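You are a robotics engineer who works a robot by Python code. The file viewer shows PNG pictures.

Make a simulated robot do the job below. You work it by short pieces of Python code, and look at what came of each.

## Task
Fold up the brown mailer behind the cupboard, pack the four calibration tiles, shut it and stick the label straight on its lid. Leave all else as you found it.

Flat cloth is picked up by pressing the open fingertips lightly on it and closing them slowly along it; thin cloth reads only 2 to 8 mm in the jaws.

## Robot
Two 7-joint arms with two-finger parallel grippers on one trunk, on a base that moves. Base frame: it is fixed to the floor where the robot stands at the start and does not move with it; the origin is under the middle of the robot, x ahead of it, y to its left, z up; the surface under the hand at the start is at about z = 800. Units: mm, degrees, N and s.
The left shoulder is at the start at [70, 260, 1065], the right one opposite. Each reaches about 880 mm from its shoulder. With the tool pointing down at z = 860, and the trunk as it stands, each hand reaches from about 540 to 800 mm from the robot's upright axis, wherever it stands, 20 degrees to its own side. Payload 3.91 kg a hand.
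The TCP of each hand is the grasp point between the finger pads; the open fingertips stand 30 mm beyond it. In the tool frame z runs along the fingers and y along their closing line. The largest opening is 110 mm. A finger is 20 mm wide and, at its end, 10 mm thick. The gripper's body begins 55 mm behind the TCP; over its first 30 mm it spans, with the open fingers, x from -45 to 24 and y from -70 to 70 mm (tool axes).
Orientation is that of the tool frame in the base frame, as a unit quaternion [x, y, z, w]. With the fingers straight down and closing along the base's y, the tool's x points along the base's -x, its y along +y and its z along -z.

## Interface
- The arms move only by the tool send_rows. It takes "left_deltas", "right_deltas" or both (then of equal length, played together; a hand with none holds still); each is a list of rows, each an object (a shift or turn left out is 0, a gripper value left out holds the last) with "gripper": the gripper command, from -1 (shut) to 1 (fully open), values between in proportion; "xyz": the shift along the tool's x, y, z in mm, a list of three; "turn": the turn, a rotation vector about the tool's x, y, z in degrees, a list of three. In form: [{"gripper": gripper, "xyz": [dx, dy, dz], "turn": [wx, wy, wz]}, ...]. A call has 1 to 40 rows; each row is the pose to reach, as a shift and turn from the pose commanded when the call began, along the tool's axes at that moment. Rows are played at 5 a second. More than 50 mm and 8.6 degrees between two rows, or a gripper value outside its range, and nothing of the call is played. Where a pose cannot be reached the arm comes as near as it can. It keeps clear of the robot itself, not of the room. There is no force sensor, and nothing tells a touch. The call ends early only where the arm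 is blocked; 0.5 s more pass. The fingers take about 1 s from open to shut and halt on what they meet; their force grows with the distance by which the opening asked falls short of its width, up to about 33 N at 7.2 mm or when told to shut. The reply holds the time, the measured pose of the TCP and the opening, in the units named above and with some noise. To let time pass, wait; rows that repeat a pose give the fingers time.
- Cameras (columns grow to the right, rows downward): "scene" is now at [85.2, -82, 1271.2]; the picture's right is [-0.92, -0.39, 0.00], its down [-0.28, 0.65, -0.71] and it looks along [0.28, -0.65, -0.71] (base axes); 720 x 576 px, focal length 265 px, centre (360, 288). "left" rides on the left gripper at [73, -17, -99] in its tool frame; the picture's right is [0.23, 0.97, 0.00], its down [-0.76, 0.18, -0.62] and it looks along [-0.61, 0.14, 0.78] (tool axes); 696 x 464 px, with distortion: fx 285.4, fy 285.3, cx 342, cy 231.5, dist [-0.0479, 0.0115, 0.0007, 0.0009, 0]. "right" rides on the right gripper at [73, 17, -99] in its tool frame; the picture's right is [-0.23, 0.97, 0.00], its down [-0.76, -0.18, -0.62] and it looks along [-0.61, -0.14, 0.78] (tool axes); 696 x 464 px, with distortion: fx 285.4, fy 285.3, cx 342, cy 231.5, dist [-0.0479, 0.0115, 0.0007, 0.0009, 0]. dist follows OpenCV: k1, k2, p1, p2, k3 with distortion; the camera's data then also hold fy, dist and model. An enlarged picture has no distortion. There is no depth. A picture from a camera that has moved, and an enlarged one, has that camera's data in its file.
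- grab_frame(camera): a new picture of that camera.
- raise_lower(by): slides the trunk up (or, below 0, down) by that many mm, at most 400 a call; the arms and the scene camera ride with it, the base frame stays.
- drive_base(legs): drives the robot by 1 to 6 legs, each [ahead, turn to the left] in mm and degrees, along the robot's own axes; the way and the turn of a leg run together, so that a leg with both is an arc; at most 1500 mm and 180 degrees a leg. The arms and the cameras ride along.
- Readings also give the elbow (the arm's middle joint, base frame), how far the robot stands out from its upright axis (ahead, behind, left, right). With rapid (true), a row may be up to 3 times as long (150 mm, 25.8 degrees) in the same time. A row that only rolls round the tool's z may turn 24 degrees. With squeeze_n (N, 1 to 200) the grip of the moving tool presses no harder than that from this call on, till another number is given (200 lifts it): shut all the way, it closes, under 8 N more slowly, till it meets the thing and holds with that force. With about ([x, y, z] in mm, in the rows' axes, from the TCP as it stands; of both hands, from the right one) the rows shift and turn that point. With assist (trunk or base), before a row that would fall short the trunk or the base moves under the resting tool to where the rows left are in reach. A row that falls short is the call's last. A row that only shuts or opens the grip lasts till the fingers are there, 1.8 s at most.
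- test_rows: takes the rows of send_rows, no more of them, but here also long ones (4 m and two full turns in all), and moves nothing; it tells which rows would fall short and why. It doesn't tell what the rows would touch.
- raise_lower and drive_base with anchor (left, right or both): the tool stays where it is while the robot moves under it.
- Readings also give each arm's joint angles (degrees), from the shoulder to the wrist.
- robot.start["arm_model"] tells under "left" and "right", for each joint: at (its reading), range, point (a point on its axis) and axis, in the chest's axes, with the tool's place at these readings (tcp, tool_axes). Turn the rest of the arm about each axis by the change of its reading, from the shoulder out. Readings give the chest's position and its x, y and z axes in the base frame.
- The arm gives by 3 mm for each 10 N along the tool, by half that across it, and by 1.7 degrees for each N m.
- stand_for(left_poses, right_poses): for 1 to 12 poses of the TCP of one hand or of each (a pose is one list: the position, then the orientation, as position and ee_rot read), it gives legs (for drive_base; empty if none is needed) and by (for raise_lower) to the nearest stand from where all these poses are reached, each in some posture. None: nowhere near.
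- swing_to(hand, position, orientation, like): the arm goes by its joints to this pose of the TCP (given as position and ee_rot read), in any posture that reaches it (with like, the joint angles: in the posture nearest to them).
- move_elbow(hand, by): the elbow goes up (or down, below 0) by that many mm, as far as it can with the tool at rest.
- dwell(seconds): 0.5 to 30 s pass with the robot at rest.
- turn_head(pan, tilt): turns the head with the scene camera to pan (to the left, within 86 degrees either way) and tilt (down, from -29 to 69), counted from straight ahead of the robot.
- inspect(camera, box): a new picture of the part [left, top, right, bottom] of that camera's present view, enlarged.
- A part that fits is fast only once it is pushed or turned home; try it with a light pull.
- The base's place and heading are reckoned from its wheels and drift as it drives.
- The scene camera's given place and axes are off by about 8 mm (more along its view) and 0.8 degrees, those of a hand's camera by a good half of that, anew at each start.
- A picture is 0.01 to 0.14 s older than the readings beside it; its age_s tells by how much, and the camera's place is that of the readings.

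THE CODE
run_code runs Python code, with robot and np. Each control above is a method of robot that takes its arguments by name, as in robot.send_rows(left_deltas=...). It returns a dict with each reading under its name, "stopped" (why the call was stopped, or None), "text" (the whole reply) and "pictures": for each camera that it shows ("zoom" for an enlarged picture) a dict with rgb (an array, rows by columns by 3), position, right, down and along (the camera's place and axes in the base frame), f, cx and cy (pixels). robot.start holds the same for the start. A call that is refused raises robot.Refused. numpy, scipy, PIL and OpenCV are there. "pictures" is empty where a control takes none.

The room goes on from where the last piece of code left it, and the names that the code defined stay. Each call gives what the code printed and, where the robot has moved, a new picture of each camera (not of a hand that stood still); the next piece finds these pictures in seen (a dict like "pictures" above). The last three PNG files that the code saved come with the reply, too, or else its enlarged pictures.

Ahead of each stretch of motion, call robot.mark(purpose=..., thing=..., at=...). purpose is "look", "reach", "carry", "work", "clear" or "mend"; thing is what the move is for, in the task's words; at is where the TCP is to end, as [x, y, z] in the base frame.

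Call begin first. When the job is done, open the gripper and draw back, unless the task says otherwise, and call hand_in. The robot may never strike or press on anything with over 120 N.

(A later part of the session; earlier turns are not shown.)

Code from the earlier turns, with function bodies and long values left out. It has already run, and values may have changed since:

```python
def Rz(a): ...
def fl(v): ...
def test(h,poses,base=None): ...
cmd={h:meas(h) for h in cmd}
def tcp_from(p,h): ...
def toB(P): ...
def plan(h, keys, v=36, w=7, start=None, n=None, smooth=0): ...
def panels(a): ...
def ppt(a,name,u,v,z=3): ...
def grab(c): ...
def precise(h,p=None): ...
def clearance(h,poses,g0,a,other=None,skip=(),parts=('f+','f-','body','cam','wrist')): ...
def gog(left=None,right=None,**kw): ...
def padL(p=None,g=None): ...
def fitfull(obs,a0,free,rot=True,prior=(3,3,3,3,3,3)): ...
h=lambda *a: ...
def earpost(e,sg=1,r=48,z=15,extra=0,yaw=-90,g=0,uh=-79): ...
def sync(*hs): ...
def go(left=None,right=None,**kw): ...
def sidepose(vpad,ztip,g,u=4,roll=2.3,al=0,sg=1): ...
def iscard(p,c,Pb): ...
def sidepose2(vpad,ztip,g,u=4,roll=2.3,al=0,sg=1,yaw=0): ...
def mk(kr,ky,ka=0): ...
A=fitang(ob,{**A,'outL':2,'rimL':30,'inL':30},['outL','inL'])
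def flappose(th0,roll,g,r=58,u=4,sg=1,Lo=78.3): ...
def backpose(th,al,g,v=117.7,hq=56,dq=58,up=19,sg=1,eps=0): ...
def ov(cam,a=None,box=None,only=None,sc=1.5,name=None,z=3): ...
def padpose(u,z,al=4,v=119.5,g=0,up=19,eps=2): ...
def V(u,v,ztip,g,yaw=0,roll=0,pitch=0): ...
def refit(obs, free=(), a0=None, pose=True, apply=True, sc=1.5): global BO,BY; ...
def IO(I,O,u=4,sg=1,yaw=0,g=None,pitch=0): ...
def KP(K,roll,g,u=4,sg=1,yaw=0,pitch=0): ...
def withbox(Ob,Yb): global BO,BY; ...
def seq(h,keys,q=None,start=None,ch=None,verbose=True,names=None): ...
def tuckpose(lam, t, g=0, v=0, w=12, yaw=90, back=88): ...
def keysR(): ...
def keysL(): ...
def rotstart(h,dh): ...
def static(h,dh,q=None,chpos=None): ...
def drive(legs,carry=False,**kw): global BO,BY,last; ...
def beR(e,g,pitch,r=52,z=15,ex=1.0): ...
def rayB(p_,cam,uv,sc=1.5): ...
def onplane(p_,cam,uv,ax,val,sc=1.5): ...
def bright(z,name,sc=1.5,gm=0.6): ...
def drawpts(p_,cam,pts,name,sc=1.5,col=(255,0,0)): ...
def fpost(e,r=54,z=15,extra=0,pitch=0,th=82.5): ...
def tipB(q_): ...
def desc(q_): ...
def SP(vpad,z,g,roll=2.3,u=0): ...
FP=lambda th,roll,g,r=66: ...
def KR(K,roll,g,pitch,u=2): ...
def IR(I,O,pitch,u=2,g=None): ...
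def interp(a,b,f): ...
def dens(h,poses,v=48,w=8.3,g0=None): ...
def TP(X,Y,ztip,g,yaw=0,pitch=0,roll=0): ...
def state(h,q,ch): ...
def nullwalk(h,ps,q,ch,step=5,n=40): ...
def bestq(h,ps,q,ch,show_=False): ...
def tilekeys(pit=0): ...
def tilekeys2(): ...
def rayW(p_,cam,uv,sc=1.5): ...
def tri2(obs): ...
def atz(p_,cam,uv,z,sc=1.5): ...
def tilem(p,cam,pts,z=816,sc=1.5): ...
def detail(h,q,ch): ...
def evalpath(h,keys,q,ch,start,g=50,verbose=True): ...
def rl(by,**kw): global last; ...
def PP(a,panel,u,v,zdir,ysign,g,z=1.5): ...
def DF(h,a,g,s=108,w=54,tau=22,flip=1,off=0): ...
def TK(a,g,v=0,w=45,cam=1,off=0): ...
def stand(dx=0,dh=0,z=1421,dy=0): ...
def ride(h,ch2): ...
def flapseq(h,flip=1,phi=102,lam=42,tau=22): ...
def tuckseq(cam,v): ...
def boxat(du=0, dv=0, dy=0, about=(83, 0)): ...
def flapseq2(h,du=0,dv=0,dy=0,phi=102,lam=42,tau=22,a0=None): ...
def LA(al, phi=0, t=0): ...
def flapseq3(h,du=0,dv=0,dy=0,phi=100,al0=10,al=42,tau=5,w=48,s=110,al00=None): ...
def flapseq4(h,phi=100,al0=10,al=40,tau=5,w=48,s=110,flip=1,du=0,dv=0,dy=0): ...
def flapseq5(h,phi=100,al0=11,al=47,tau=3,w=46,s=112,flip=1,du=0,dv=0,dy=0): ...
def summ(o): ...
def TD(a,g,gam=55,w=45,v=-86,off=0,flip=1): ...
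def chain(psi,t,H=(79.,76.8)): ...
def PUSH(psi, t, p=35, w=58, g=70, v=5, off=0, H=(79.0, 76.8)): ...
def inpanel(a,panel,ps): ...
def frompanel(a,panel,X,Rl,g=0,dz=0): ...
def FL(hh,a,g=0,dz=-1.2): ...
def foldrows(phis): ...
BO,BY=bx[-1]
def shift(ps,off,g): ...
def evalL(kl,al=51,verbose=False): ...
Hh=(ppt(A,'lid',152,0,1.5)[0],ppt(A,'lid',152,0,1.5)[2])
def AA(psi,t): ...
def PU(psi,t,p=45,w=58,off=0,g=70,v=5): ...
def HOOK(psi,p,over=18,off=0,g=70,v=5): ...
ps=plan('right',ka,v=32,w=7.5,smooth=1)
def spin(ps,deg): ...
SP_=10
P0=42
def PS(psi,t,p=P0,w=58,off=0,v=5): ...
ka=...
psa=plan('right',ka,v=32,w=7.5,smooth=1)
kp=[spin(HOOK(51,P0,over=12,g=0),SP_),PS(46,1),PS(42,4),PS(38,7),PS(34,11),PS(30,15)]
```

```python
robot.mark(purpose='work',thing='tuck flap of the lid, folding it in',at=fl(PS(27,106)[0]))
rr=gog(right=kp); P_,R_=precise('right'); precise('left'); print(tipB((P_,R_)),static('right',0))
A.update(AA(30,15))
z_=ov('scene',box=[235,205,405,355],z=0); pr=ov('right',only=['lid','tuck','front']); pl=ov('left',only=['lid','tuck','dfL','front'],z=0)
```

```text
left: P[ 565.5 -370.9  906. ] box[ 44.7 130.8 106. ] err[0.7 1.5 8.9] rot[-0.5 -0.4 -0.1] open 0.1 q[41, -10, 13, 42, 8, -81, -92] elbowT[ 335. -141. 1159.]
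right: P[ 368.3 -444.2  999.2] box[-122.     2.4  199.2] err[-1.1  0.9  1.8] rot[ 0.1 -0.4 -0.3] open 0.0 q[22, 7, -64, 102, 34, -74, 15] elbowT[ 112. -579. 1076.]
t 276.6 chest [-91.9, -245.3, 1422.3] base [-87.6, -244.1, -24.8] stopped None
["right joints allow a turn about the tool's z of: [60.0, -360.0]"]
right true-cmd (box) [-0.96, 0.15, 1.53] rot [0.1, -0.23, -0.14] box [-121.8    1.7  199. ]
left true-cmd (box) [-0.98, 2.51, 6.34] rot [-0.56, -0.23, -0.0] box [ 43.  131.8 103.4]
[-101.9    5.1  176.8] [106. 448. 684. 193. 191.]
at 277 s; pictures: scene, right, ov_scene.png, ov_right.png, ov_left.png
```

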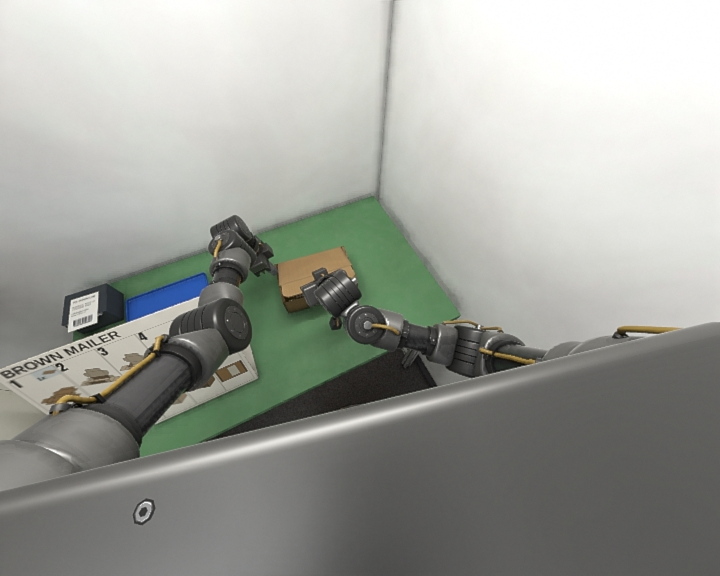

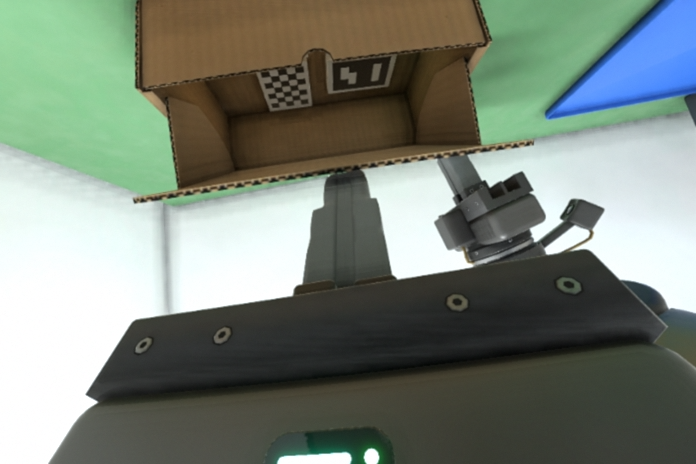

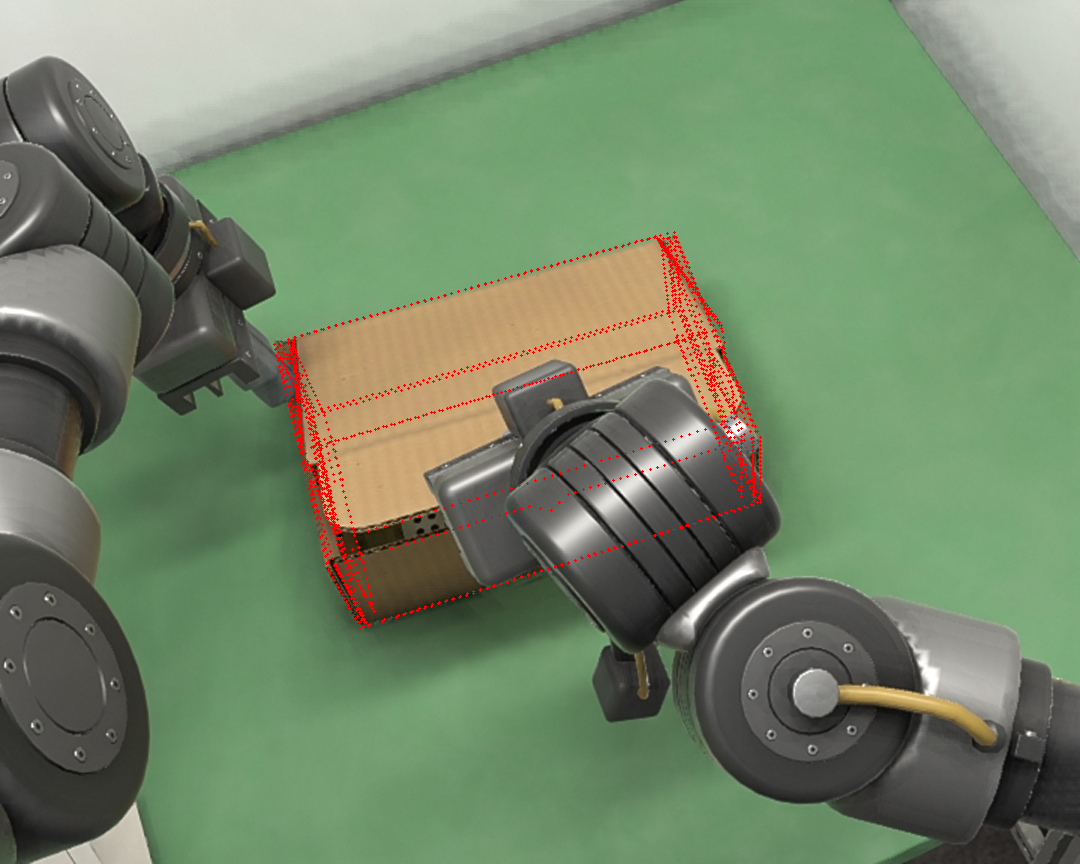

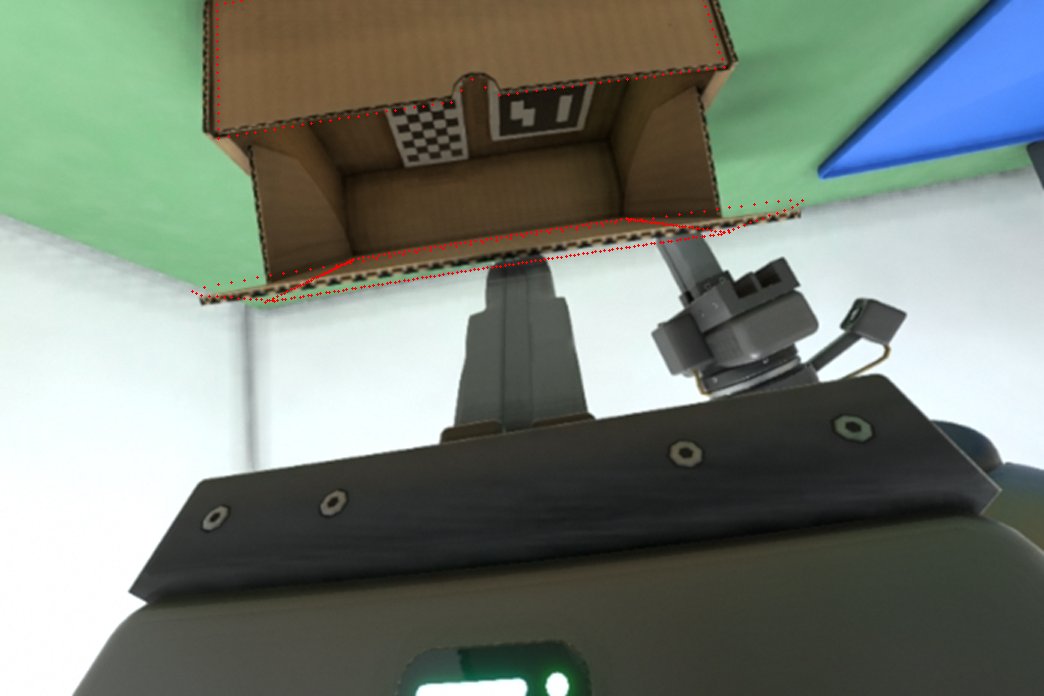

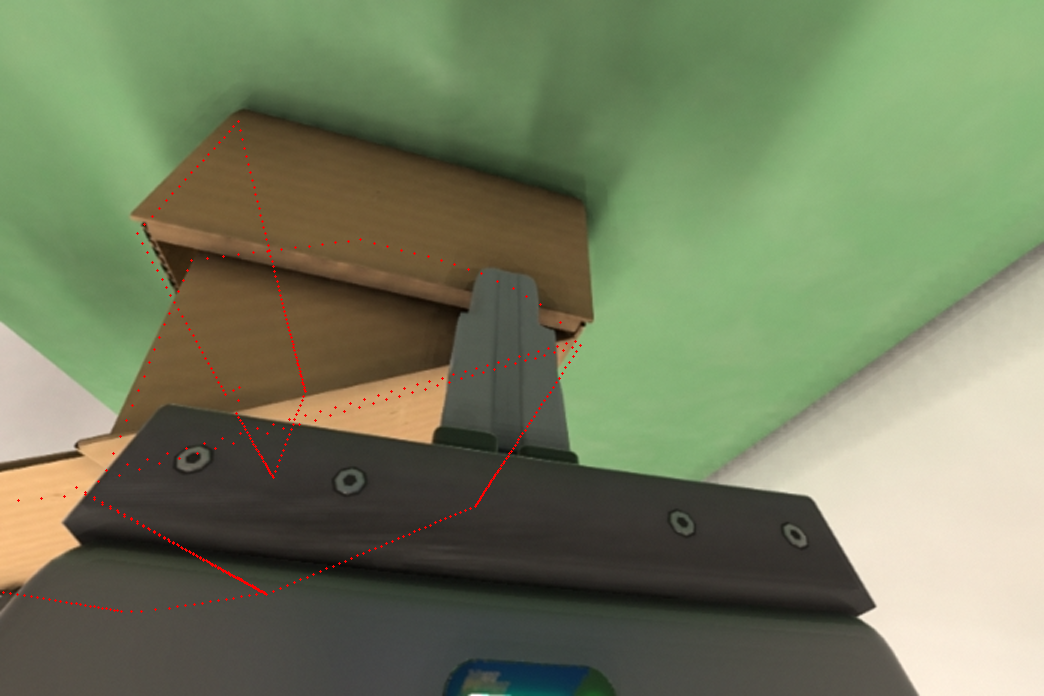

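```python
obs=[('right',pr,'dfR',295.6,-110.5,3,(270,280)),('right',pr,'dfL',295.6,110.5,3,(720,217)),('right',pr,'dfR',272,-176,1.5,(250,147)),('right',pr,'dfL',272,176,1.5,(700,88)),('left',pl,'dfL',272,176,0,(192,260)),('left',pl,'lid',302,110.5,0,(77,445)),('right',pr,'tuck',366,-100,1.5,(202,300)),('right',pr,'tuck',366,100,1.5,(800,214)),('scene',z_,'tuck',371.3,88,0,(352,529))]
refit(obs,free=('lid','tuck','dfL','dfR'),pose=False)
tr=tcp_from(grab('right'),'right')
def contact(tr,a):
    out=[]
    for sx in (10,-10):
        for sy in (10,-10):
            X=toB(tr[0]+tr[1]@np.array([sx,sy,30.])); l=np.linalg.inv(panels(a)[0]['tuck'])@np.r_[X,1]; out.append((sx,sy,round(l[0]-302,1),round(-l[2],1)))
    return out
print(contact(tr,A))
```

```text
shift u,v,yaw [-0.  0. -0.] {'lid': 63.5, 'tuck': 1.9, 'dfL': 89.1, 'dfR': 88.9} res [0.1, 2.9, -0.8, 0.8, 0.0, 0.4, -2.4, -1.8, 4.6, -5.1, -0.0, 3.7, -3.8, 2.1, 2.1, -0.1, 6.4, -1.6]
[(10, 10, np.float64(59.8), np.float64(-1.6)), (10, -10, np.float64(56.6), np.float64(-0.1)), (-10, 10, np.float64(52.2), np.float64(16.8)), (-10, -10, np.float64(49.1), np.float64(18.2))]
at 277 s; pictures: none, as the robot has not moved
```

```python
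kp=[PS(ps_,t_,w=56.5) for ps_,t_ in ((22,3),(16,3),(10,4),(5,5),(1.5,8),(1.3,18),(1.6,29),(2.1,40))]+[PS(2.8,50,w=56.5,p=46),PS(3.8,58,w=57,p=48)]
for k in kp: print(tipB(k).round(1))
o=seq('right',kp); clearance('right',kp,0,AA(3,45),other=(cmd['left'],0),skip=('tuck','lid'))
print(test('right',kp))
```

```text
[-107.5    5.   159.7]
[-114.4    5.   139.2]
[-119.3    5.   117.1]
[-121.4    5.    98.3]
[-121.8    5.    82.7]
[-120.     5.    72.3]
[-116.3    5.    63.2]
[-110.9    5.    55.7]
[-105.6    5.    51.4]
[-102.2    5.    50.4]
r 0 [20, 7, -64, 100, 34, -72, 15] e 0.1 wall 106 back 450 cup 684 board 192 table 174 trunk 50
r 1 [18, 7, -64, 98, 33, -68, 16] e 0.0 wall 107 back 456 cup 683 board 190 table 154 trunk 51
r 2 [16, 7, -63, 96, 31, -64, 17] e 0.0 wall 110 back 462 cup 683 board 188 table 132 trunk 52
r 3 [15, 6, -62, 93, 29, -61, 18] e 0.0 wall 113 back 466 cup 683 board 186 table 113 trunk 52
r 4 [14, 6, -62, 90, 28, -58, 19] e 0.0 wall 117 back 467 cup 682 board 184 table 97 trunk 52
r 5 [14, 6, -61, 88, 26, -56, 20] e 0.1 wall 120 back 465 cup 683 board 183 table 87 trunk 51
r 6 [14, 5, -60, 86, 25, -55, 21] e 0.1 wall 123 back 462 cup 683 board 182 table 78 trunk 50
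r 7 [14, 5, -59, 83, 23, -53, 22] e 0.1 wall 126 back 456 cup 683 board 182 table 70 trunk 48
r 8 [14, 5, -61, 81, 26, -47, 22] e 0.0 wall 127 back 457 cup 684 board 182 table 56 trunk 48
r 9 [14, 5, -62, 80, 27, -44, 22] e 0.1 wall 127 back 457 cup 685 board 182 table 50 trunk 49
right {'f+': (20, 'front', 9), 'hand': (134, 'f+', 0), 'f-': (18, 'front', 9), 'body': (79, 'front', 9), 'table': (57, 'cam', 9), 'cam': (170, 'front', 9), 'wrist': (133, 'front', 9)}
every row is in reach
at 277 s; pictures: scene
```

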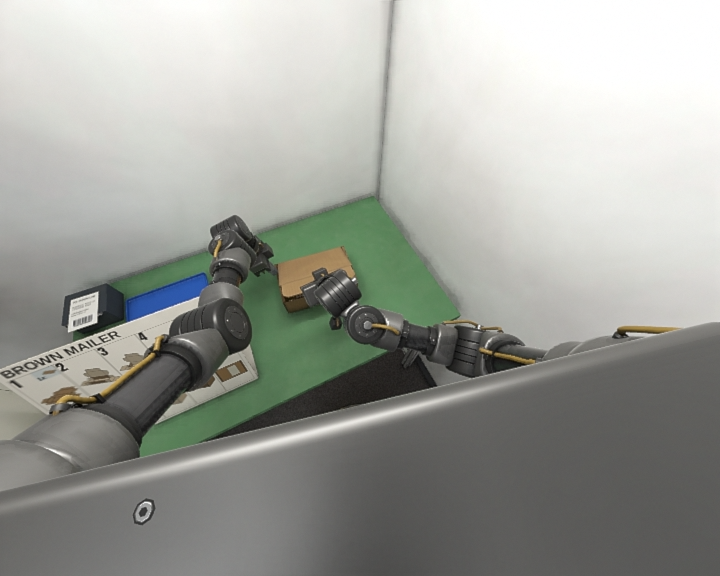

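```python
rr=gog(right=kp[:8]); P_,R_=precise('right'); precise('left'); print(tipB((P_,R_)),static('right',0))
A.update(AA(2.1,40))
z_=ov('scene',box=[255,225,385,345],z=0); pr=ov('right',only=['lid','tuck','front'],z=0); pl=ov('left',only=['lid','tuck','front','rimL'],z=0)
```

```text
left: P[ 565.5 -370.9  906.1] box[ 44.7 130.8 106.1] err[0.7 1.5 9. ] rot[-0.5 -0.4 -0.1] open 0.1 q[41, -10, 12, 42, 8, -80, -92] elbowT[ 335. -141. 1159.]
right: P[ 356.8 -441.6  880.5] box[-133.7    1.5   80.5] err[-3.  -0.   2.5] rot[ 0.1 -0.3 -0.4] open 0.0 q[14, 4, -59, 84, 24, -53, 21] elbowT[  69. -556. 1058.]
t 278.5 chest [-92.5, -245.0, 1421.6] base [-87.7, -244.1, -24.8] stopped None
["right joints allow a turn about the tool's z of: [50.0, -330.0]"]
right true-cmd (box) [-2.1, 0.2, 1.08] rot [0.15, -0.02, -0.16] box [-132.8    1.7   79. ]
left true-cmd (box) [-0.63, -0.38, 8.59] rot [-0.55, -0.42, 0.01] box [ 43.4 128.9 105.7]
[-113.     5.2   56.8] [130. 460. 683. 181.  71.]
at 279 s; pictures: scene, right, ov_scene.png, ov_right.png, ov_left.png
```

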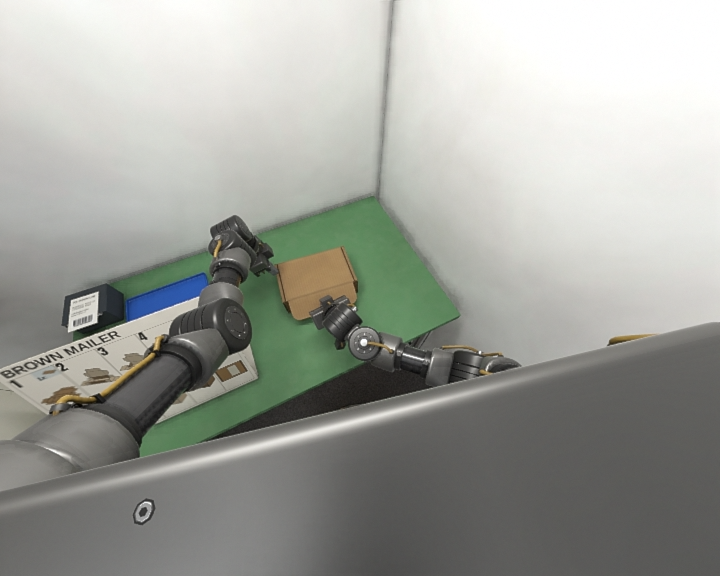

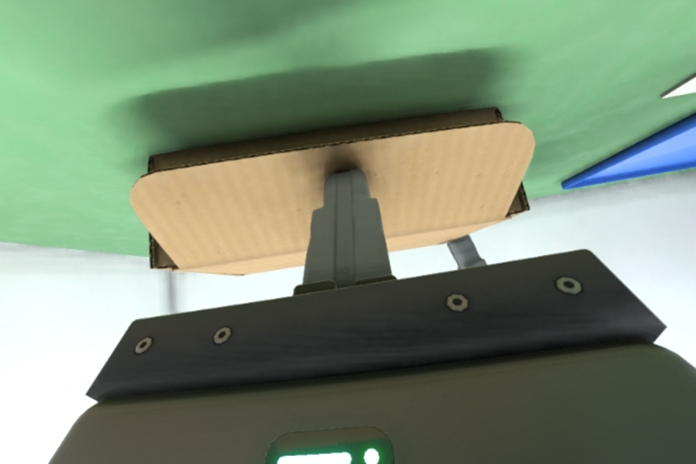

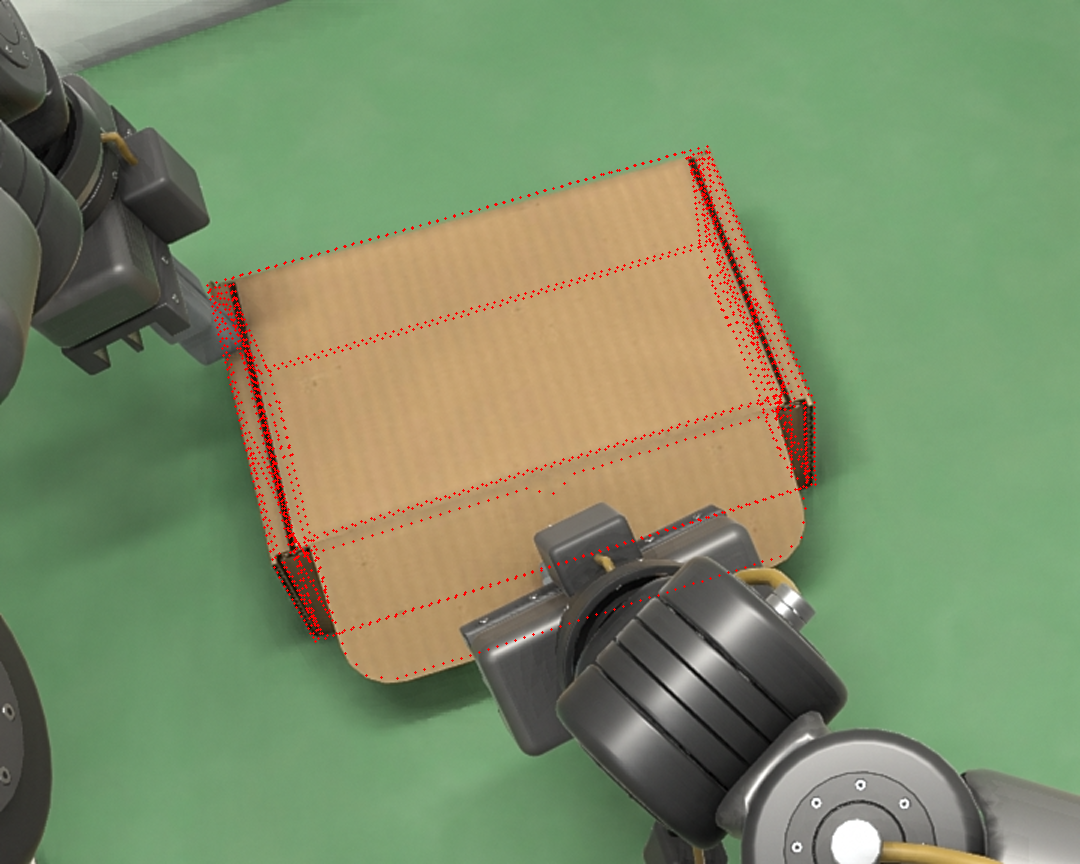

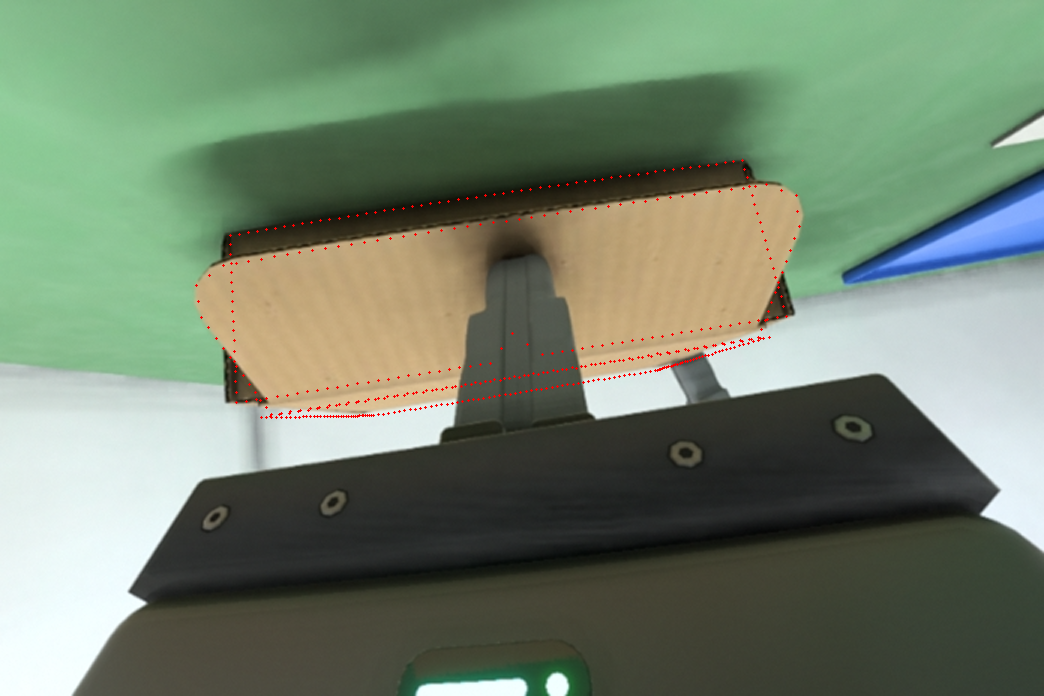

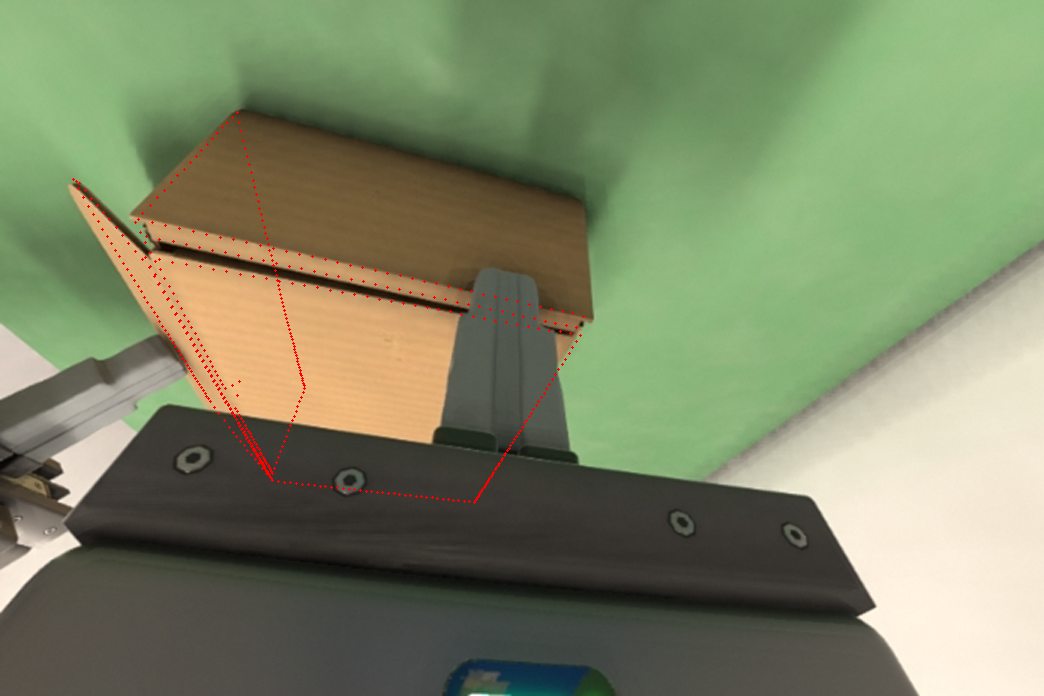

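```python
kp=[PS(2.8,50,w=56.5,p=45),PS(3.8,58,w=57,p=46),PS(6,66,w=57,p=46),PS(9,73,w=57,p=46),PS(12.5,79,w=57,p=46),PS(16,84,w=57,p=46)]
for k in kp: print(tipB(k).round(1))
rr=gog(right=kp); P_,R_=precise('right'); precise('left'); print(tipB((P_,R_)),static('right',0))
A.update(AA(16,84))
z_=ov('scene',box=[255,225,385,345],z=0); pr=ov('right',only=['lid','tuck','front'],z=0); pl=ov('left',only=['lid','tuck','front','rimL'],z=0)
```

```text
[-105.7    5.    51.5]
[-102.4    5.    50.6]
[-98.9   5.   54.2]
[-95.6   5.   60.7]
[-92.5   5.   68.9]
[-89.3   5.   77.4]
left: P[ 566.6 -371.2  906.7] box[ 45.9 130.8 106.7] err[1.9 1.6 9.6] rot[-0.4 -0.8  0.2] open 0.1 q[41, -10, 12, 42, 8, -80, -92] elbowT[ 335. -141. 1159.]
right: P[ 378.9 -446.6  899. ] box[-111.1    3.3   99. ] err[-0.5  2.   0.8] rot[0.2 0.1 0.2] open 0.0 q[15, 4, -59, 84, 25, -51, 21] elbowT[  80. -553. 1060.]
t 280.2 chest [-93.7, -245.0, 1422.4] base [-87.6, -244.1, -24.8] stopped None
["right joints allow a turn about the tool's z of: [50.0, -330.0]"]
right true-cmd (box) [-0.33, 1.98, 0.94] rot [0.13, -0.01, 0.08] box [-110.9    3.2   99.2]
left true-cmd (box) [3.21, 1.14, 8.45] rot [-0.59, -0.66, 0.2] box [ 47.2 130.4 105.6]
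[-89.7   7.1  78.4] [128. 445. 686. 183.  82.]
at 280 s; pictures: scene, right, ov_scene.png, ov_right.png, ov_left.png
```

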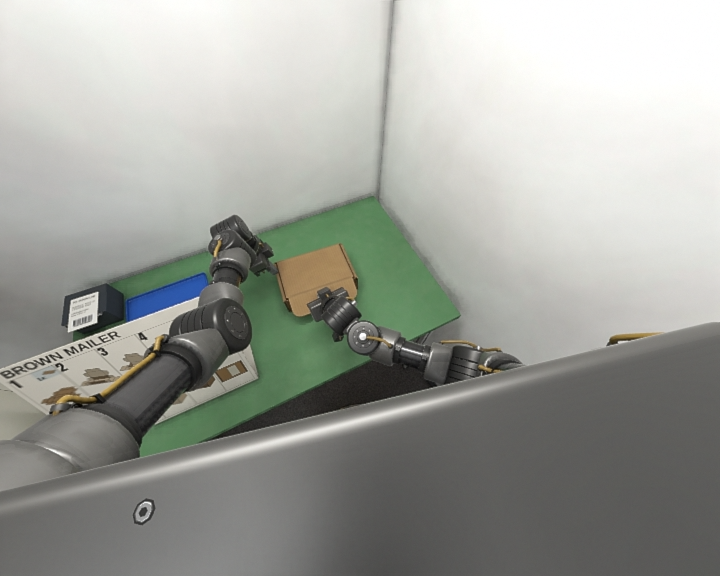

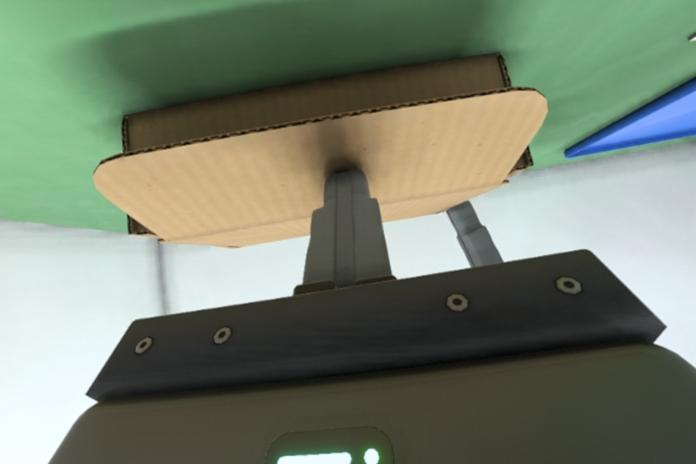

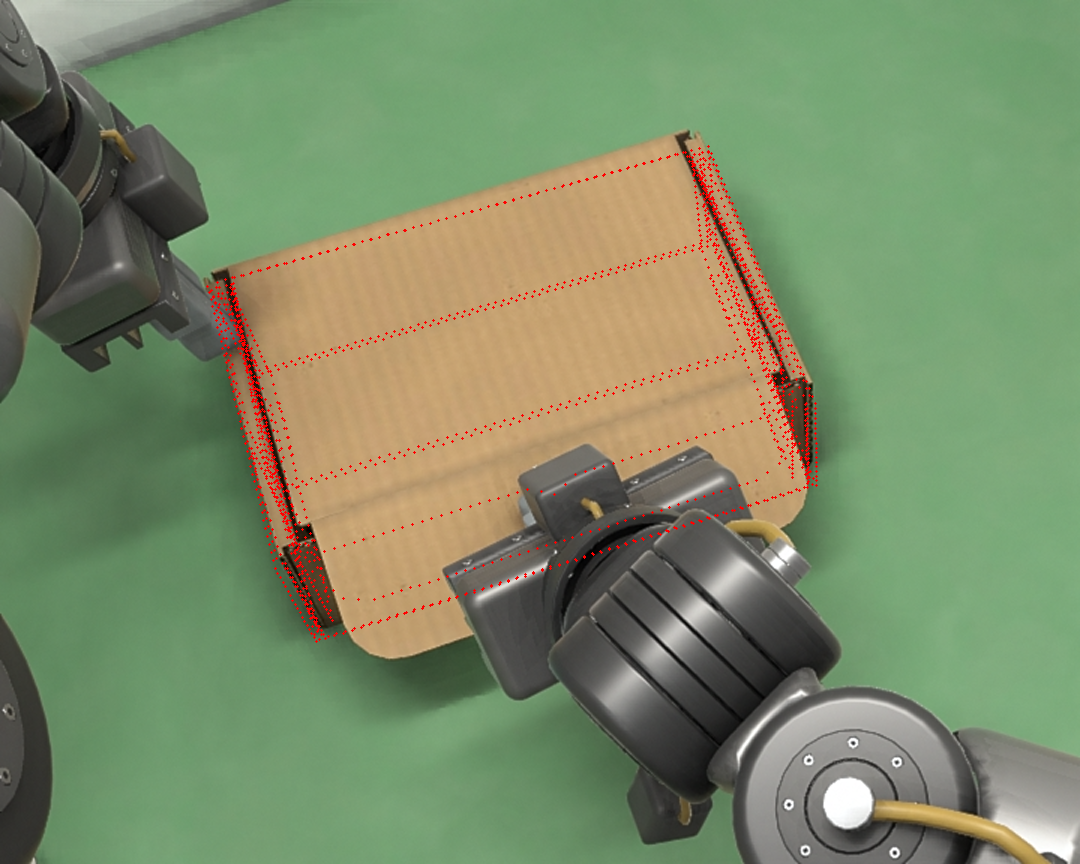

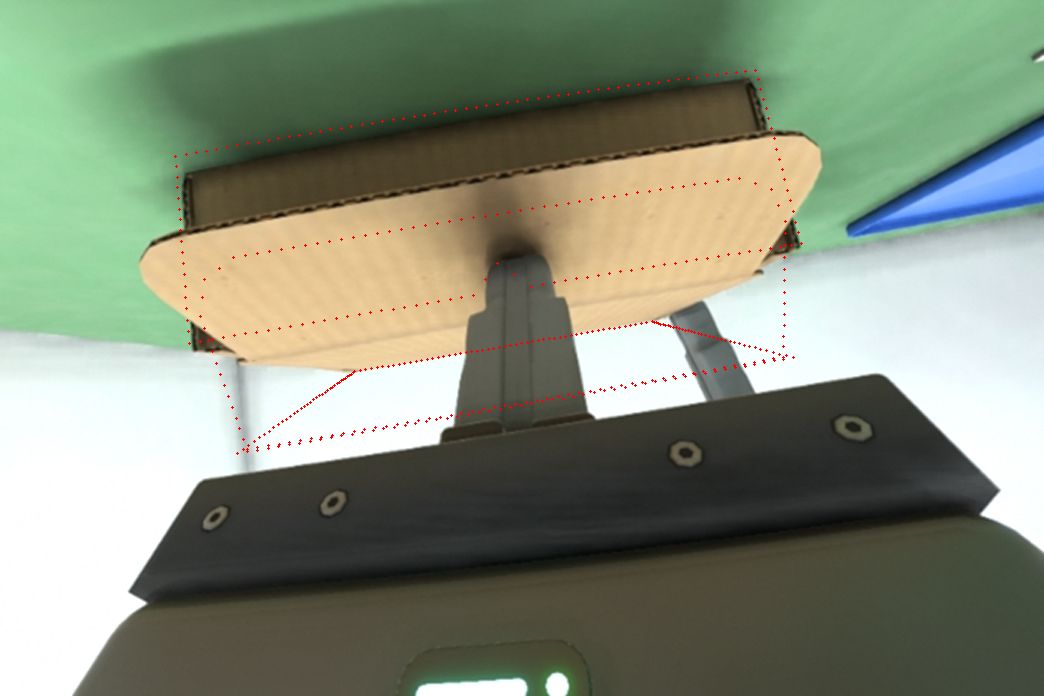

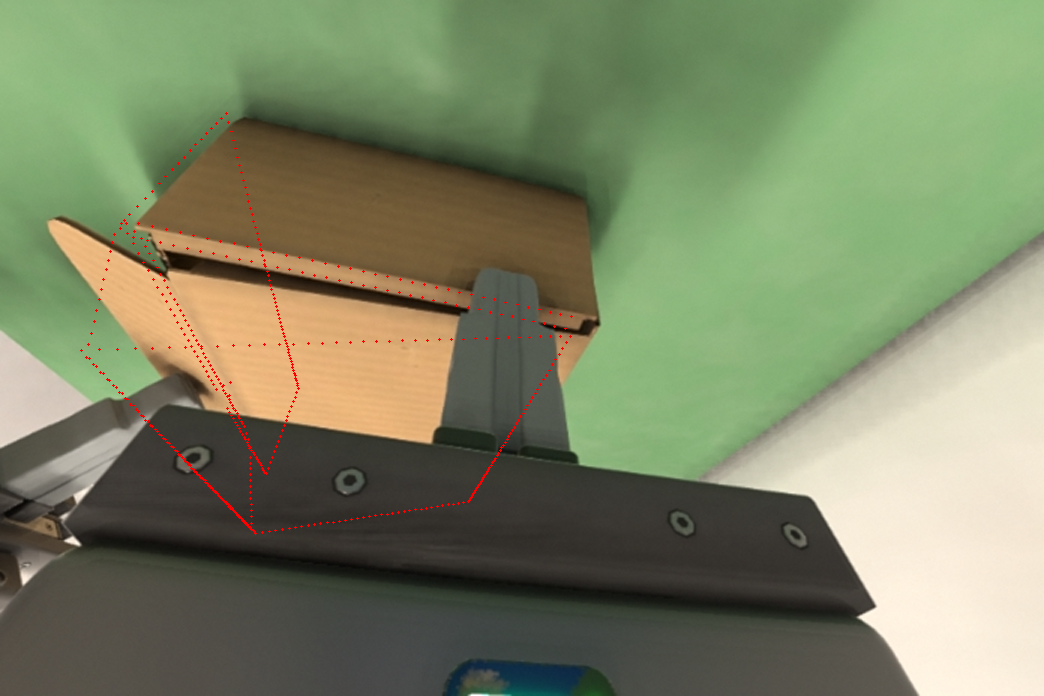

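```python
A.update({'back':85,'lid':92,'tuck':30})
zs=ov('scene',box=[265,235,375,335],z=0,name='a.png',only=['front','back']); zl=ov('left',box=[20,60,420,300],z=0,name='b.png',only=['front']); zr=ov('right',box=[80,40,560,280],z=0,name='c.png',only=['front'])
```

```text
at 280 s; pictures: a.png, b.png, c.png
```

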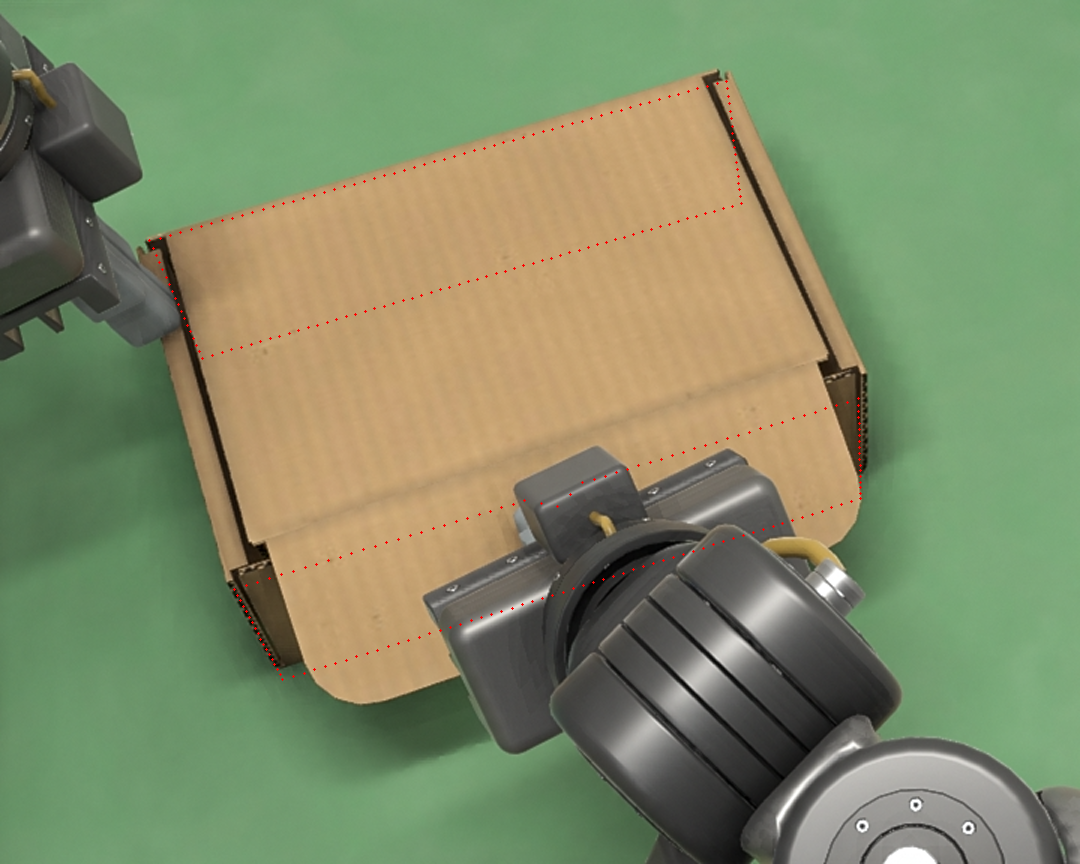

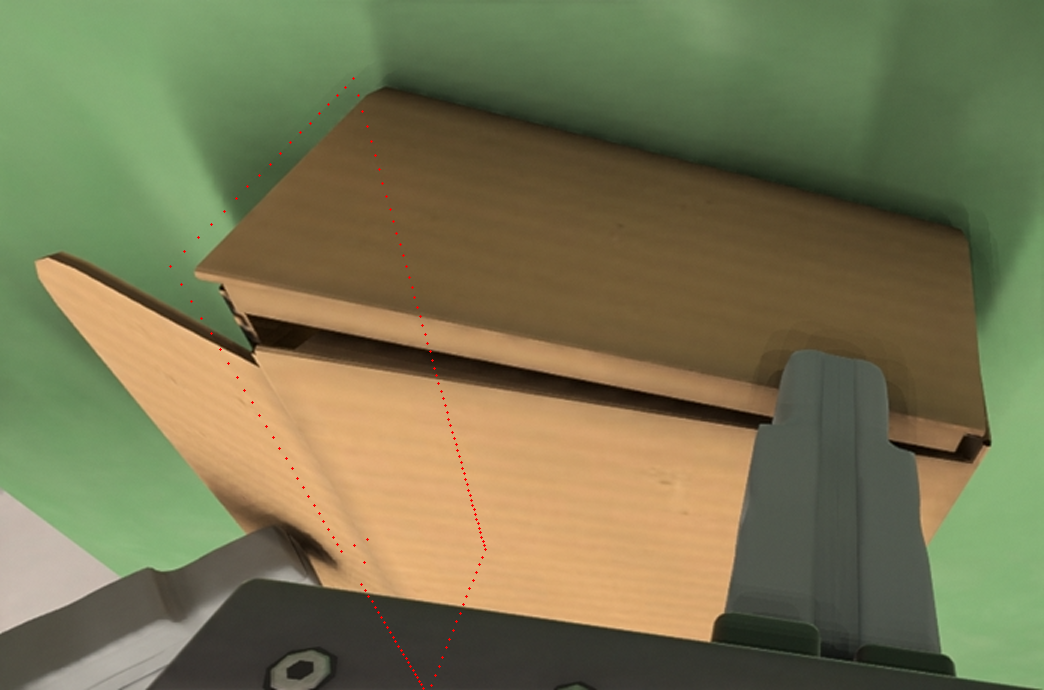

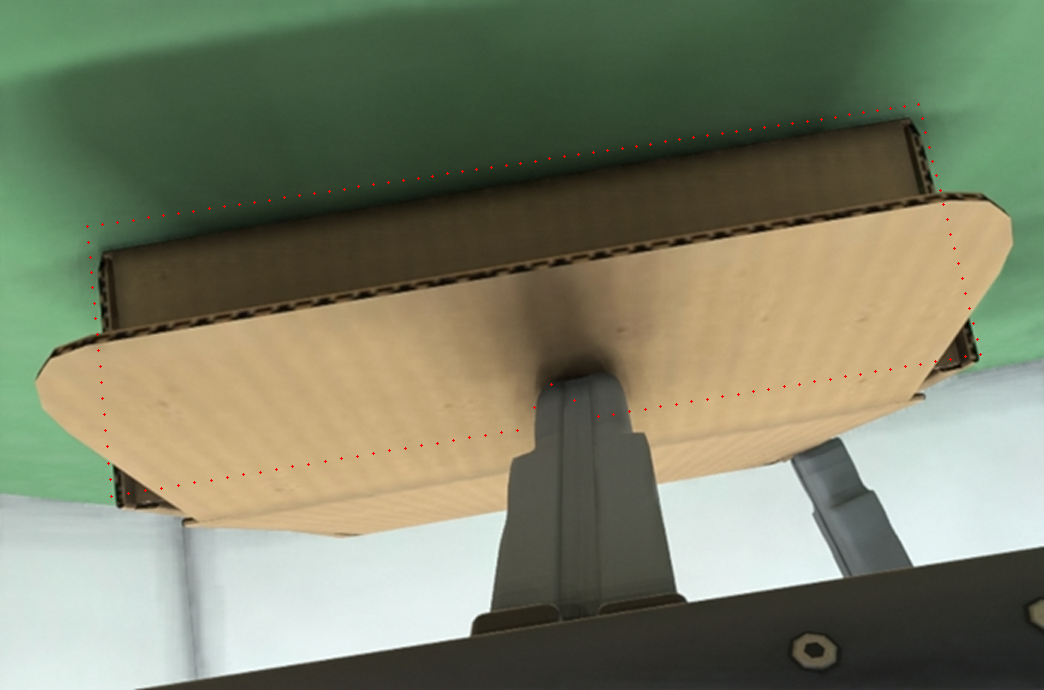

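```python
obs=[('scene',zs,'front',-151.8,-118,0,(857,371)),('scene',zs,'front',-151.8,118,0,(240,573)),('scene',zs,'lid',302,110.5,0,(250,543)),('scene',zs,'lid',302,-110.5,0,(828,357)),('scene',zs,'back',152,118,0,(148,240)),('scene',zs,'back',152,-118,0,(718,71)),
('left',zl,'outL',-78,196.3,0,(196,272)),('left',zl,'outL',78,196.3,0,(986,436)),('left',zl,'outL',-78,123,0,(372,93)),('left',zl,'outL',78,123,0,(964,232)),('left',zl,'lid',302,110.5,0,(257,354)),('left',zl,'tuck',366,100,0,(37,263)),
('right',zr,'lid',302,-110.5,0,(186,524)),('right',zr,'lid',302,110.5,0,(923,398)),('right',zr,'outR',-78,-123,0,(102,256)),('right',zr,'outL',-78,123,0,(915,122)),('right',zr,'tuck',366,-100,0,(50,358)),('right',zr,'tuck',366,100,0,(1000,213))]
x=refit(obs,free=('back','lid','tuck','front'))
print(A['back']+A['lid'],BY)
tr=tcp_from(grab('right'),'right'); print(contact(tr,A))
Hh=(ppt(A,'lid',152,0,1.5)[0],ppt(A,'lid',152,0,1.5)[2]); print(Hh, ppt(A,'front',-151.8,50,0),ppt(A,'front',-151.8,50,3))
pr=ov('right',only=['lid','tuck','front'],z=0); pl=ov('left',only=['lid','tuck','front','rimL','outL'],z=0)
```

```text
shift u,v,yaw [ 9.1 -0.9  1.6] {'back': 86.3, 'lid': 91.4, 'tuck': 26.0, 'front': 90.3} res [-0.8, 0.0, -0.3, 0.4, -0.5, -2.5, -0.3, -3.7, -1.8, -2.9, -1.4, -3.8, -0.3, -1.6, 0.4, -2.3, 0.3, -3.3, 1.6, -0.6, -0.1, -0.7, 0.4, -5.5, -1.3, 1.0, -1.4, 1.1, -2.8, 1.9, -1.0, 1.0, -6.8, 3.2, 1.1, -2.1]
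177.71073297677094 -15.629946255283368
[(10, 10, np.float64(39.8), np.float64(3.2)), (10, -10, np.float64(37.1), np.float64(2.0)), (-10, 10, np.float64(21.4), np.float64(10.9)), (-10, -10, np.float64(18.7), np.float64(9.6))]
(np.float64(81.35822131749214), np.float64(76.84353114654414)) [-77.7  50.   76.8] [-74.7  50.   76.8]
at 280 s; pictures: ov_right.png, ov_left.png
```

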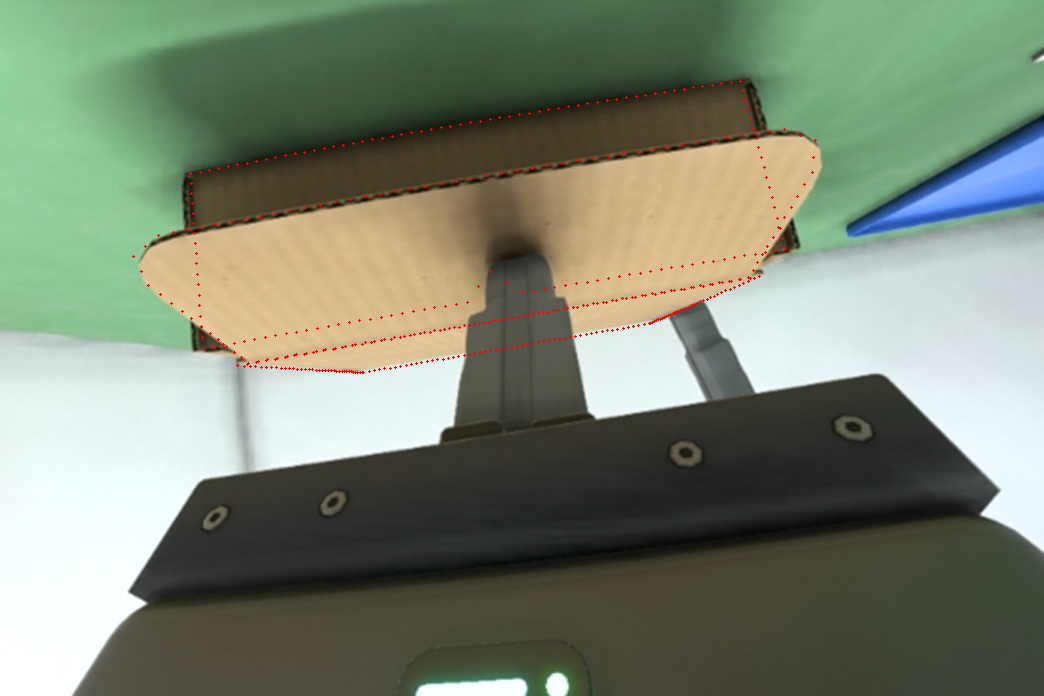

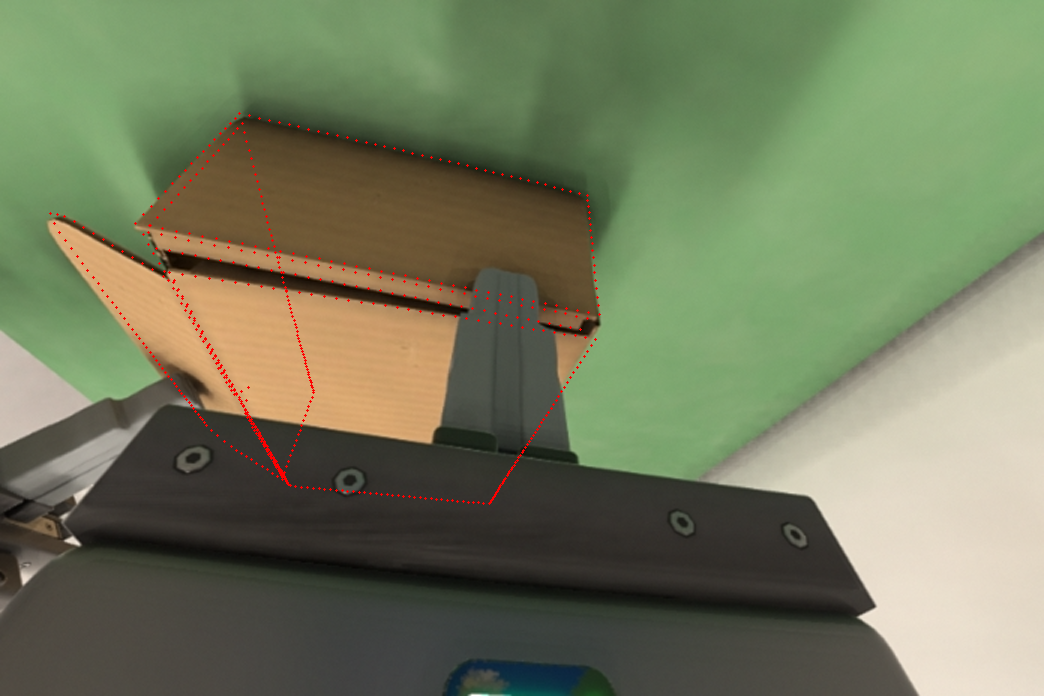

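```python
Hh=(82.5,76.7)
def AA(psi,t): return {**A,'back':85.5,'lid':94.5-psi,'tuck':t,'dfL':88,'dfR':88}
VV=15; RO=10
def JAW(Pf,p,g,v=None,ro=None):
    y=np.array([np.cos(np.radians(p)),np.sin(np.radians(p))]); c=np.array(Pf)+y*g/2
    return V(c[0],VV if v is None else v,c[1],g,yaw=90,roll=RO if ro is None else ro,pitch=-p)
def GP(psi,t,p,e=10,g=110,off=0,verbose=False):
    C,d,n=chain(psi,t,Hh); E=C+69.3*d+1.5*n*np.clip((t-psi-p)/8,-1,1)
    y=np.array([np.cos(np.radians(p)),np.sin(np.radians(p))]); zt=np.array([y[1],-y[0]])
    Pf=E+e*zt-off*y; Pr=Pf+g*y
    if verbose: print((psi,t,p),'E',E.round(1),'Pf',Pf.round(1),'outer',(Pf-10*y).round(1),'Pr',Pr.round(1),'rear clr',round((Pr-Hh)@np.array([np.sin(np.radians(psi)),np.cos(np.radians(psi))])-1.5,1))
    return JAW(Pf,p,g)
path=[(2.3,26,25),(3.2,34,29),(4.4,43,33),(6.5,52,36),(10,61,37),(14,68,36),(19,75,33),(25,82,29),(30,90,27),(33,99,26),(33.5,106,26)]
kp=[GP(*k,verbose=True) for k in path]
cR=(cmd['right'][0],cmd['right'][1],0)
k0=GP(2.3,26,25,off=8)
ka=[spin(V(-104,9,104,40,yaw=20,pitch=-40),8),V(-92,12,108,100,yaw=62,roll=6,pitch=-30),(k0[0]-k0[1][:,2]*22,k0[1],110),k0]
print(desc(ka[0])); o=seq('right',ka+kp)
psa=plan('right',ka,v=25,w=8.2,smooth=0); clearance('right',psa,0,A,other=(cmd['left'],0)); print(len(psa),test('right',psa+kp))
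clearance('right',kp,110,[AA(k[0],k[1]) for k in path],other=(cmd['left'],0),skip=('tuck',))
```

```text
(2.3, 26, 25) E [-130.7   54.6] Pf [-126.5   45.6] outer [-135.6   41.4] Pr [-26.8  92.1] rear clr 9.5
(3.2, 34, 29) E [-127.    49.9] Pf [-122.1   41.1] outer [-130.9   36.3] Pr [-25.9  94.5] rear clr 10.2
(4.4, 43, 33) E [-121.9   45.8] Pf [-116.4   37.4] outer [-124.8   32. ] Pr [-24.2  97.3] rear clr 10.9
(6.5, 52, 36) E [-116.2   45.3] Pf [-110.3   37.2] outer [-118.4   31.3] Pr [-21.3 101.9] rear clr 11.8
(10, 61, 37) E [-110.    49.8] Pf [-104.    41.8] outer [-112.    35.8] Pr [-16.1 108. ] rear clr 12.2
(14, 68, 36) E [-105.    57.8] Pf [-99.1  49.7] outer [-107.2   43.8] Pr [-10.1 114.4] rear clr 12.6
(19, 75, 33) E [-99.3  68.9] Pf [-93.9  60.5] outer [-102.3   55.1] Pr [ -1.6 120.4] rear clr 12.5
(25, 82, 29) E [-92.4  82.8] Pf [-87.6  74. ] outer [-96.3  69.2] Pr [  8.6 127.4] rear clr 13.2
(30, 90, 27) E [-83.4  92.4] Pf [-78.8  83.5] outer [-87.7  79. ] Pr [ 19.2 133.5] rear clr 16.0
(33, 99, 26) E [-72.9  95.7] Pf [-68.5  86.7] outer [-77.5  82.3] Pr [ 30.4 134.9] rear clr 19.0
(33.5, 106, 26) E [-64.9  93.8] Pf [-60.5  84.9] outer [-69.5  80.5] Pr [ 38.4 133.1] rear clr 21.2
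tipc [-104.    9.  104.] z [ 0.6  0.1 -0.8] y [-0.4  0.9 -0.2] g 40 f+ [-111.8   26.9   99.6] f- [-96.2  -8.9 108.4]
r 0 [21, 7, -62, 90, 17, -65, 11] e 0.0 wall 105 back 427 cup 685 board 183 table 95 trunk 48
r 1 [24, 3, -49, 86, -16, -72, -5] e 0.0 wall 104 back 384 cup 687 board 187 table 129 trunk 42
r 2 [27, 3, -45, 79, -36, -65, -19] e 0.0 wall 113 back 373 cup 705 board 204 table 134 trunk 42
r 3 [29, 3, -49, 73, -31, -61, -20] e 0.0 wall 114 back 364 cup 723 board 219 table 114 trunk 42
r 4 [29, 2, -48, 72, -32, -61, -21] e 0.0 wall 117 back 356 cup 723 board 219 table 116 trunk 40
r 5 [29, 4, -54, 74, -24, -58, -22] e 0.0 wall 105 back 359 cup 723 board 219 table 110 trunk 43
r 6 [30, 6, -59, 75, -17, -55, -23] e 0.0 wall 95 back 365 cup 723 board 219 table 103 trunk 48
r 7 [31, 7, -63, 76, -11, -54, -24] e 0.0 wall 89 back 368 cup 723 board 219 table 100 trunk 51
r 8 [31, 7, -64, 76, -10, -53, -25] e 0.0 wall 89 back 365 cup 723 board 219 table 102 trunk 52
r 9 [32, 7, -61, 76, -14, -55, -24] e 0.1 wall 90 back 357 cup 724 board 220 table 108 trunk 51
r 10 [32, 5, -56, 74, -21, -57, -23] e 0.0 wall 96 back 344 cup 724 board 220 table 120 trunk 47
r 11 [33, 2, -48, 71, -30, -60, -21] e 0.0 wall 109 back 328 cup 725 board 221 table 135 trunk 41
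r 12 [35, 0, -44, 68, -35, -61, -21] e 0.0 wall 121 back 314 cup 726 board 223 table 149 trunk 38
r 13 [36, -2, -43, 65, -36, -60, -22] e 0.0 wall 129 back 301 cup 727 board 224 table 156 trunk 37
r 14 [38, -2, -43, 62, -35, -59, -22] e 0.1 wall 134 back 293 cup 728 board 226 table 156 trunk 37
right {'f+': (7, 'tuck', 11), 'hand': (103, 'body', 11), 'f-': (6, 'lid', 11), 'body': (69, 'tuck', 11), 'table': (105, 'cam', 0), 'cam': (87, 'tuck', 11), 'wrist': (116, 'tuck', 11)}
12 every row is in reach
right {'f+': (5, 'front', 9), 'hand': (85, 'f-', 10), 'f-': (9, 'lid', 0), 'body': (20, 'lid', 10), 'table': (93, 'body', 3), 'cam': (37, 'lid', 10), 'wrist': (66, 'lid', 10)}
at 280 s; pictures: scene
```

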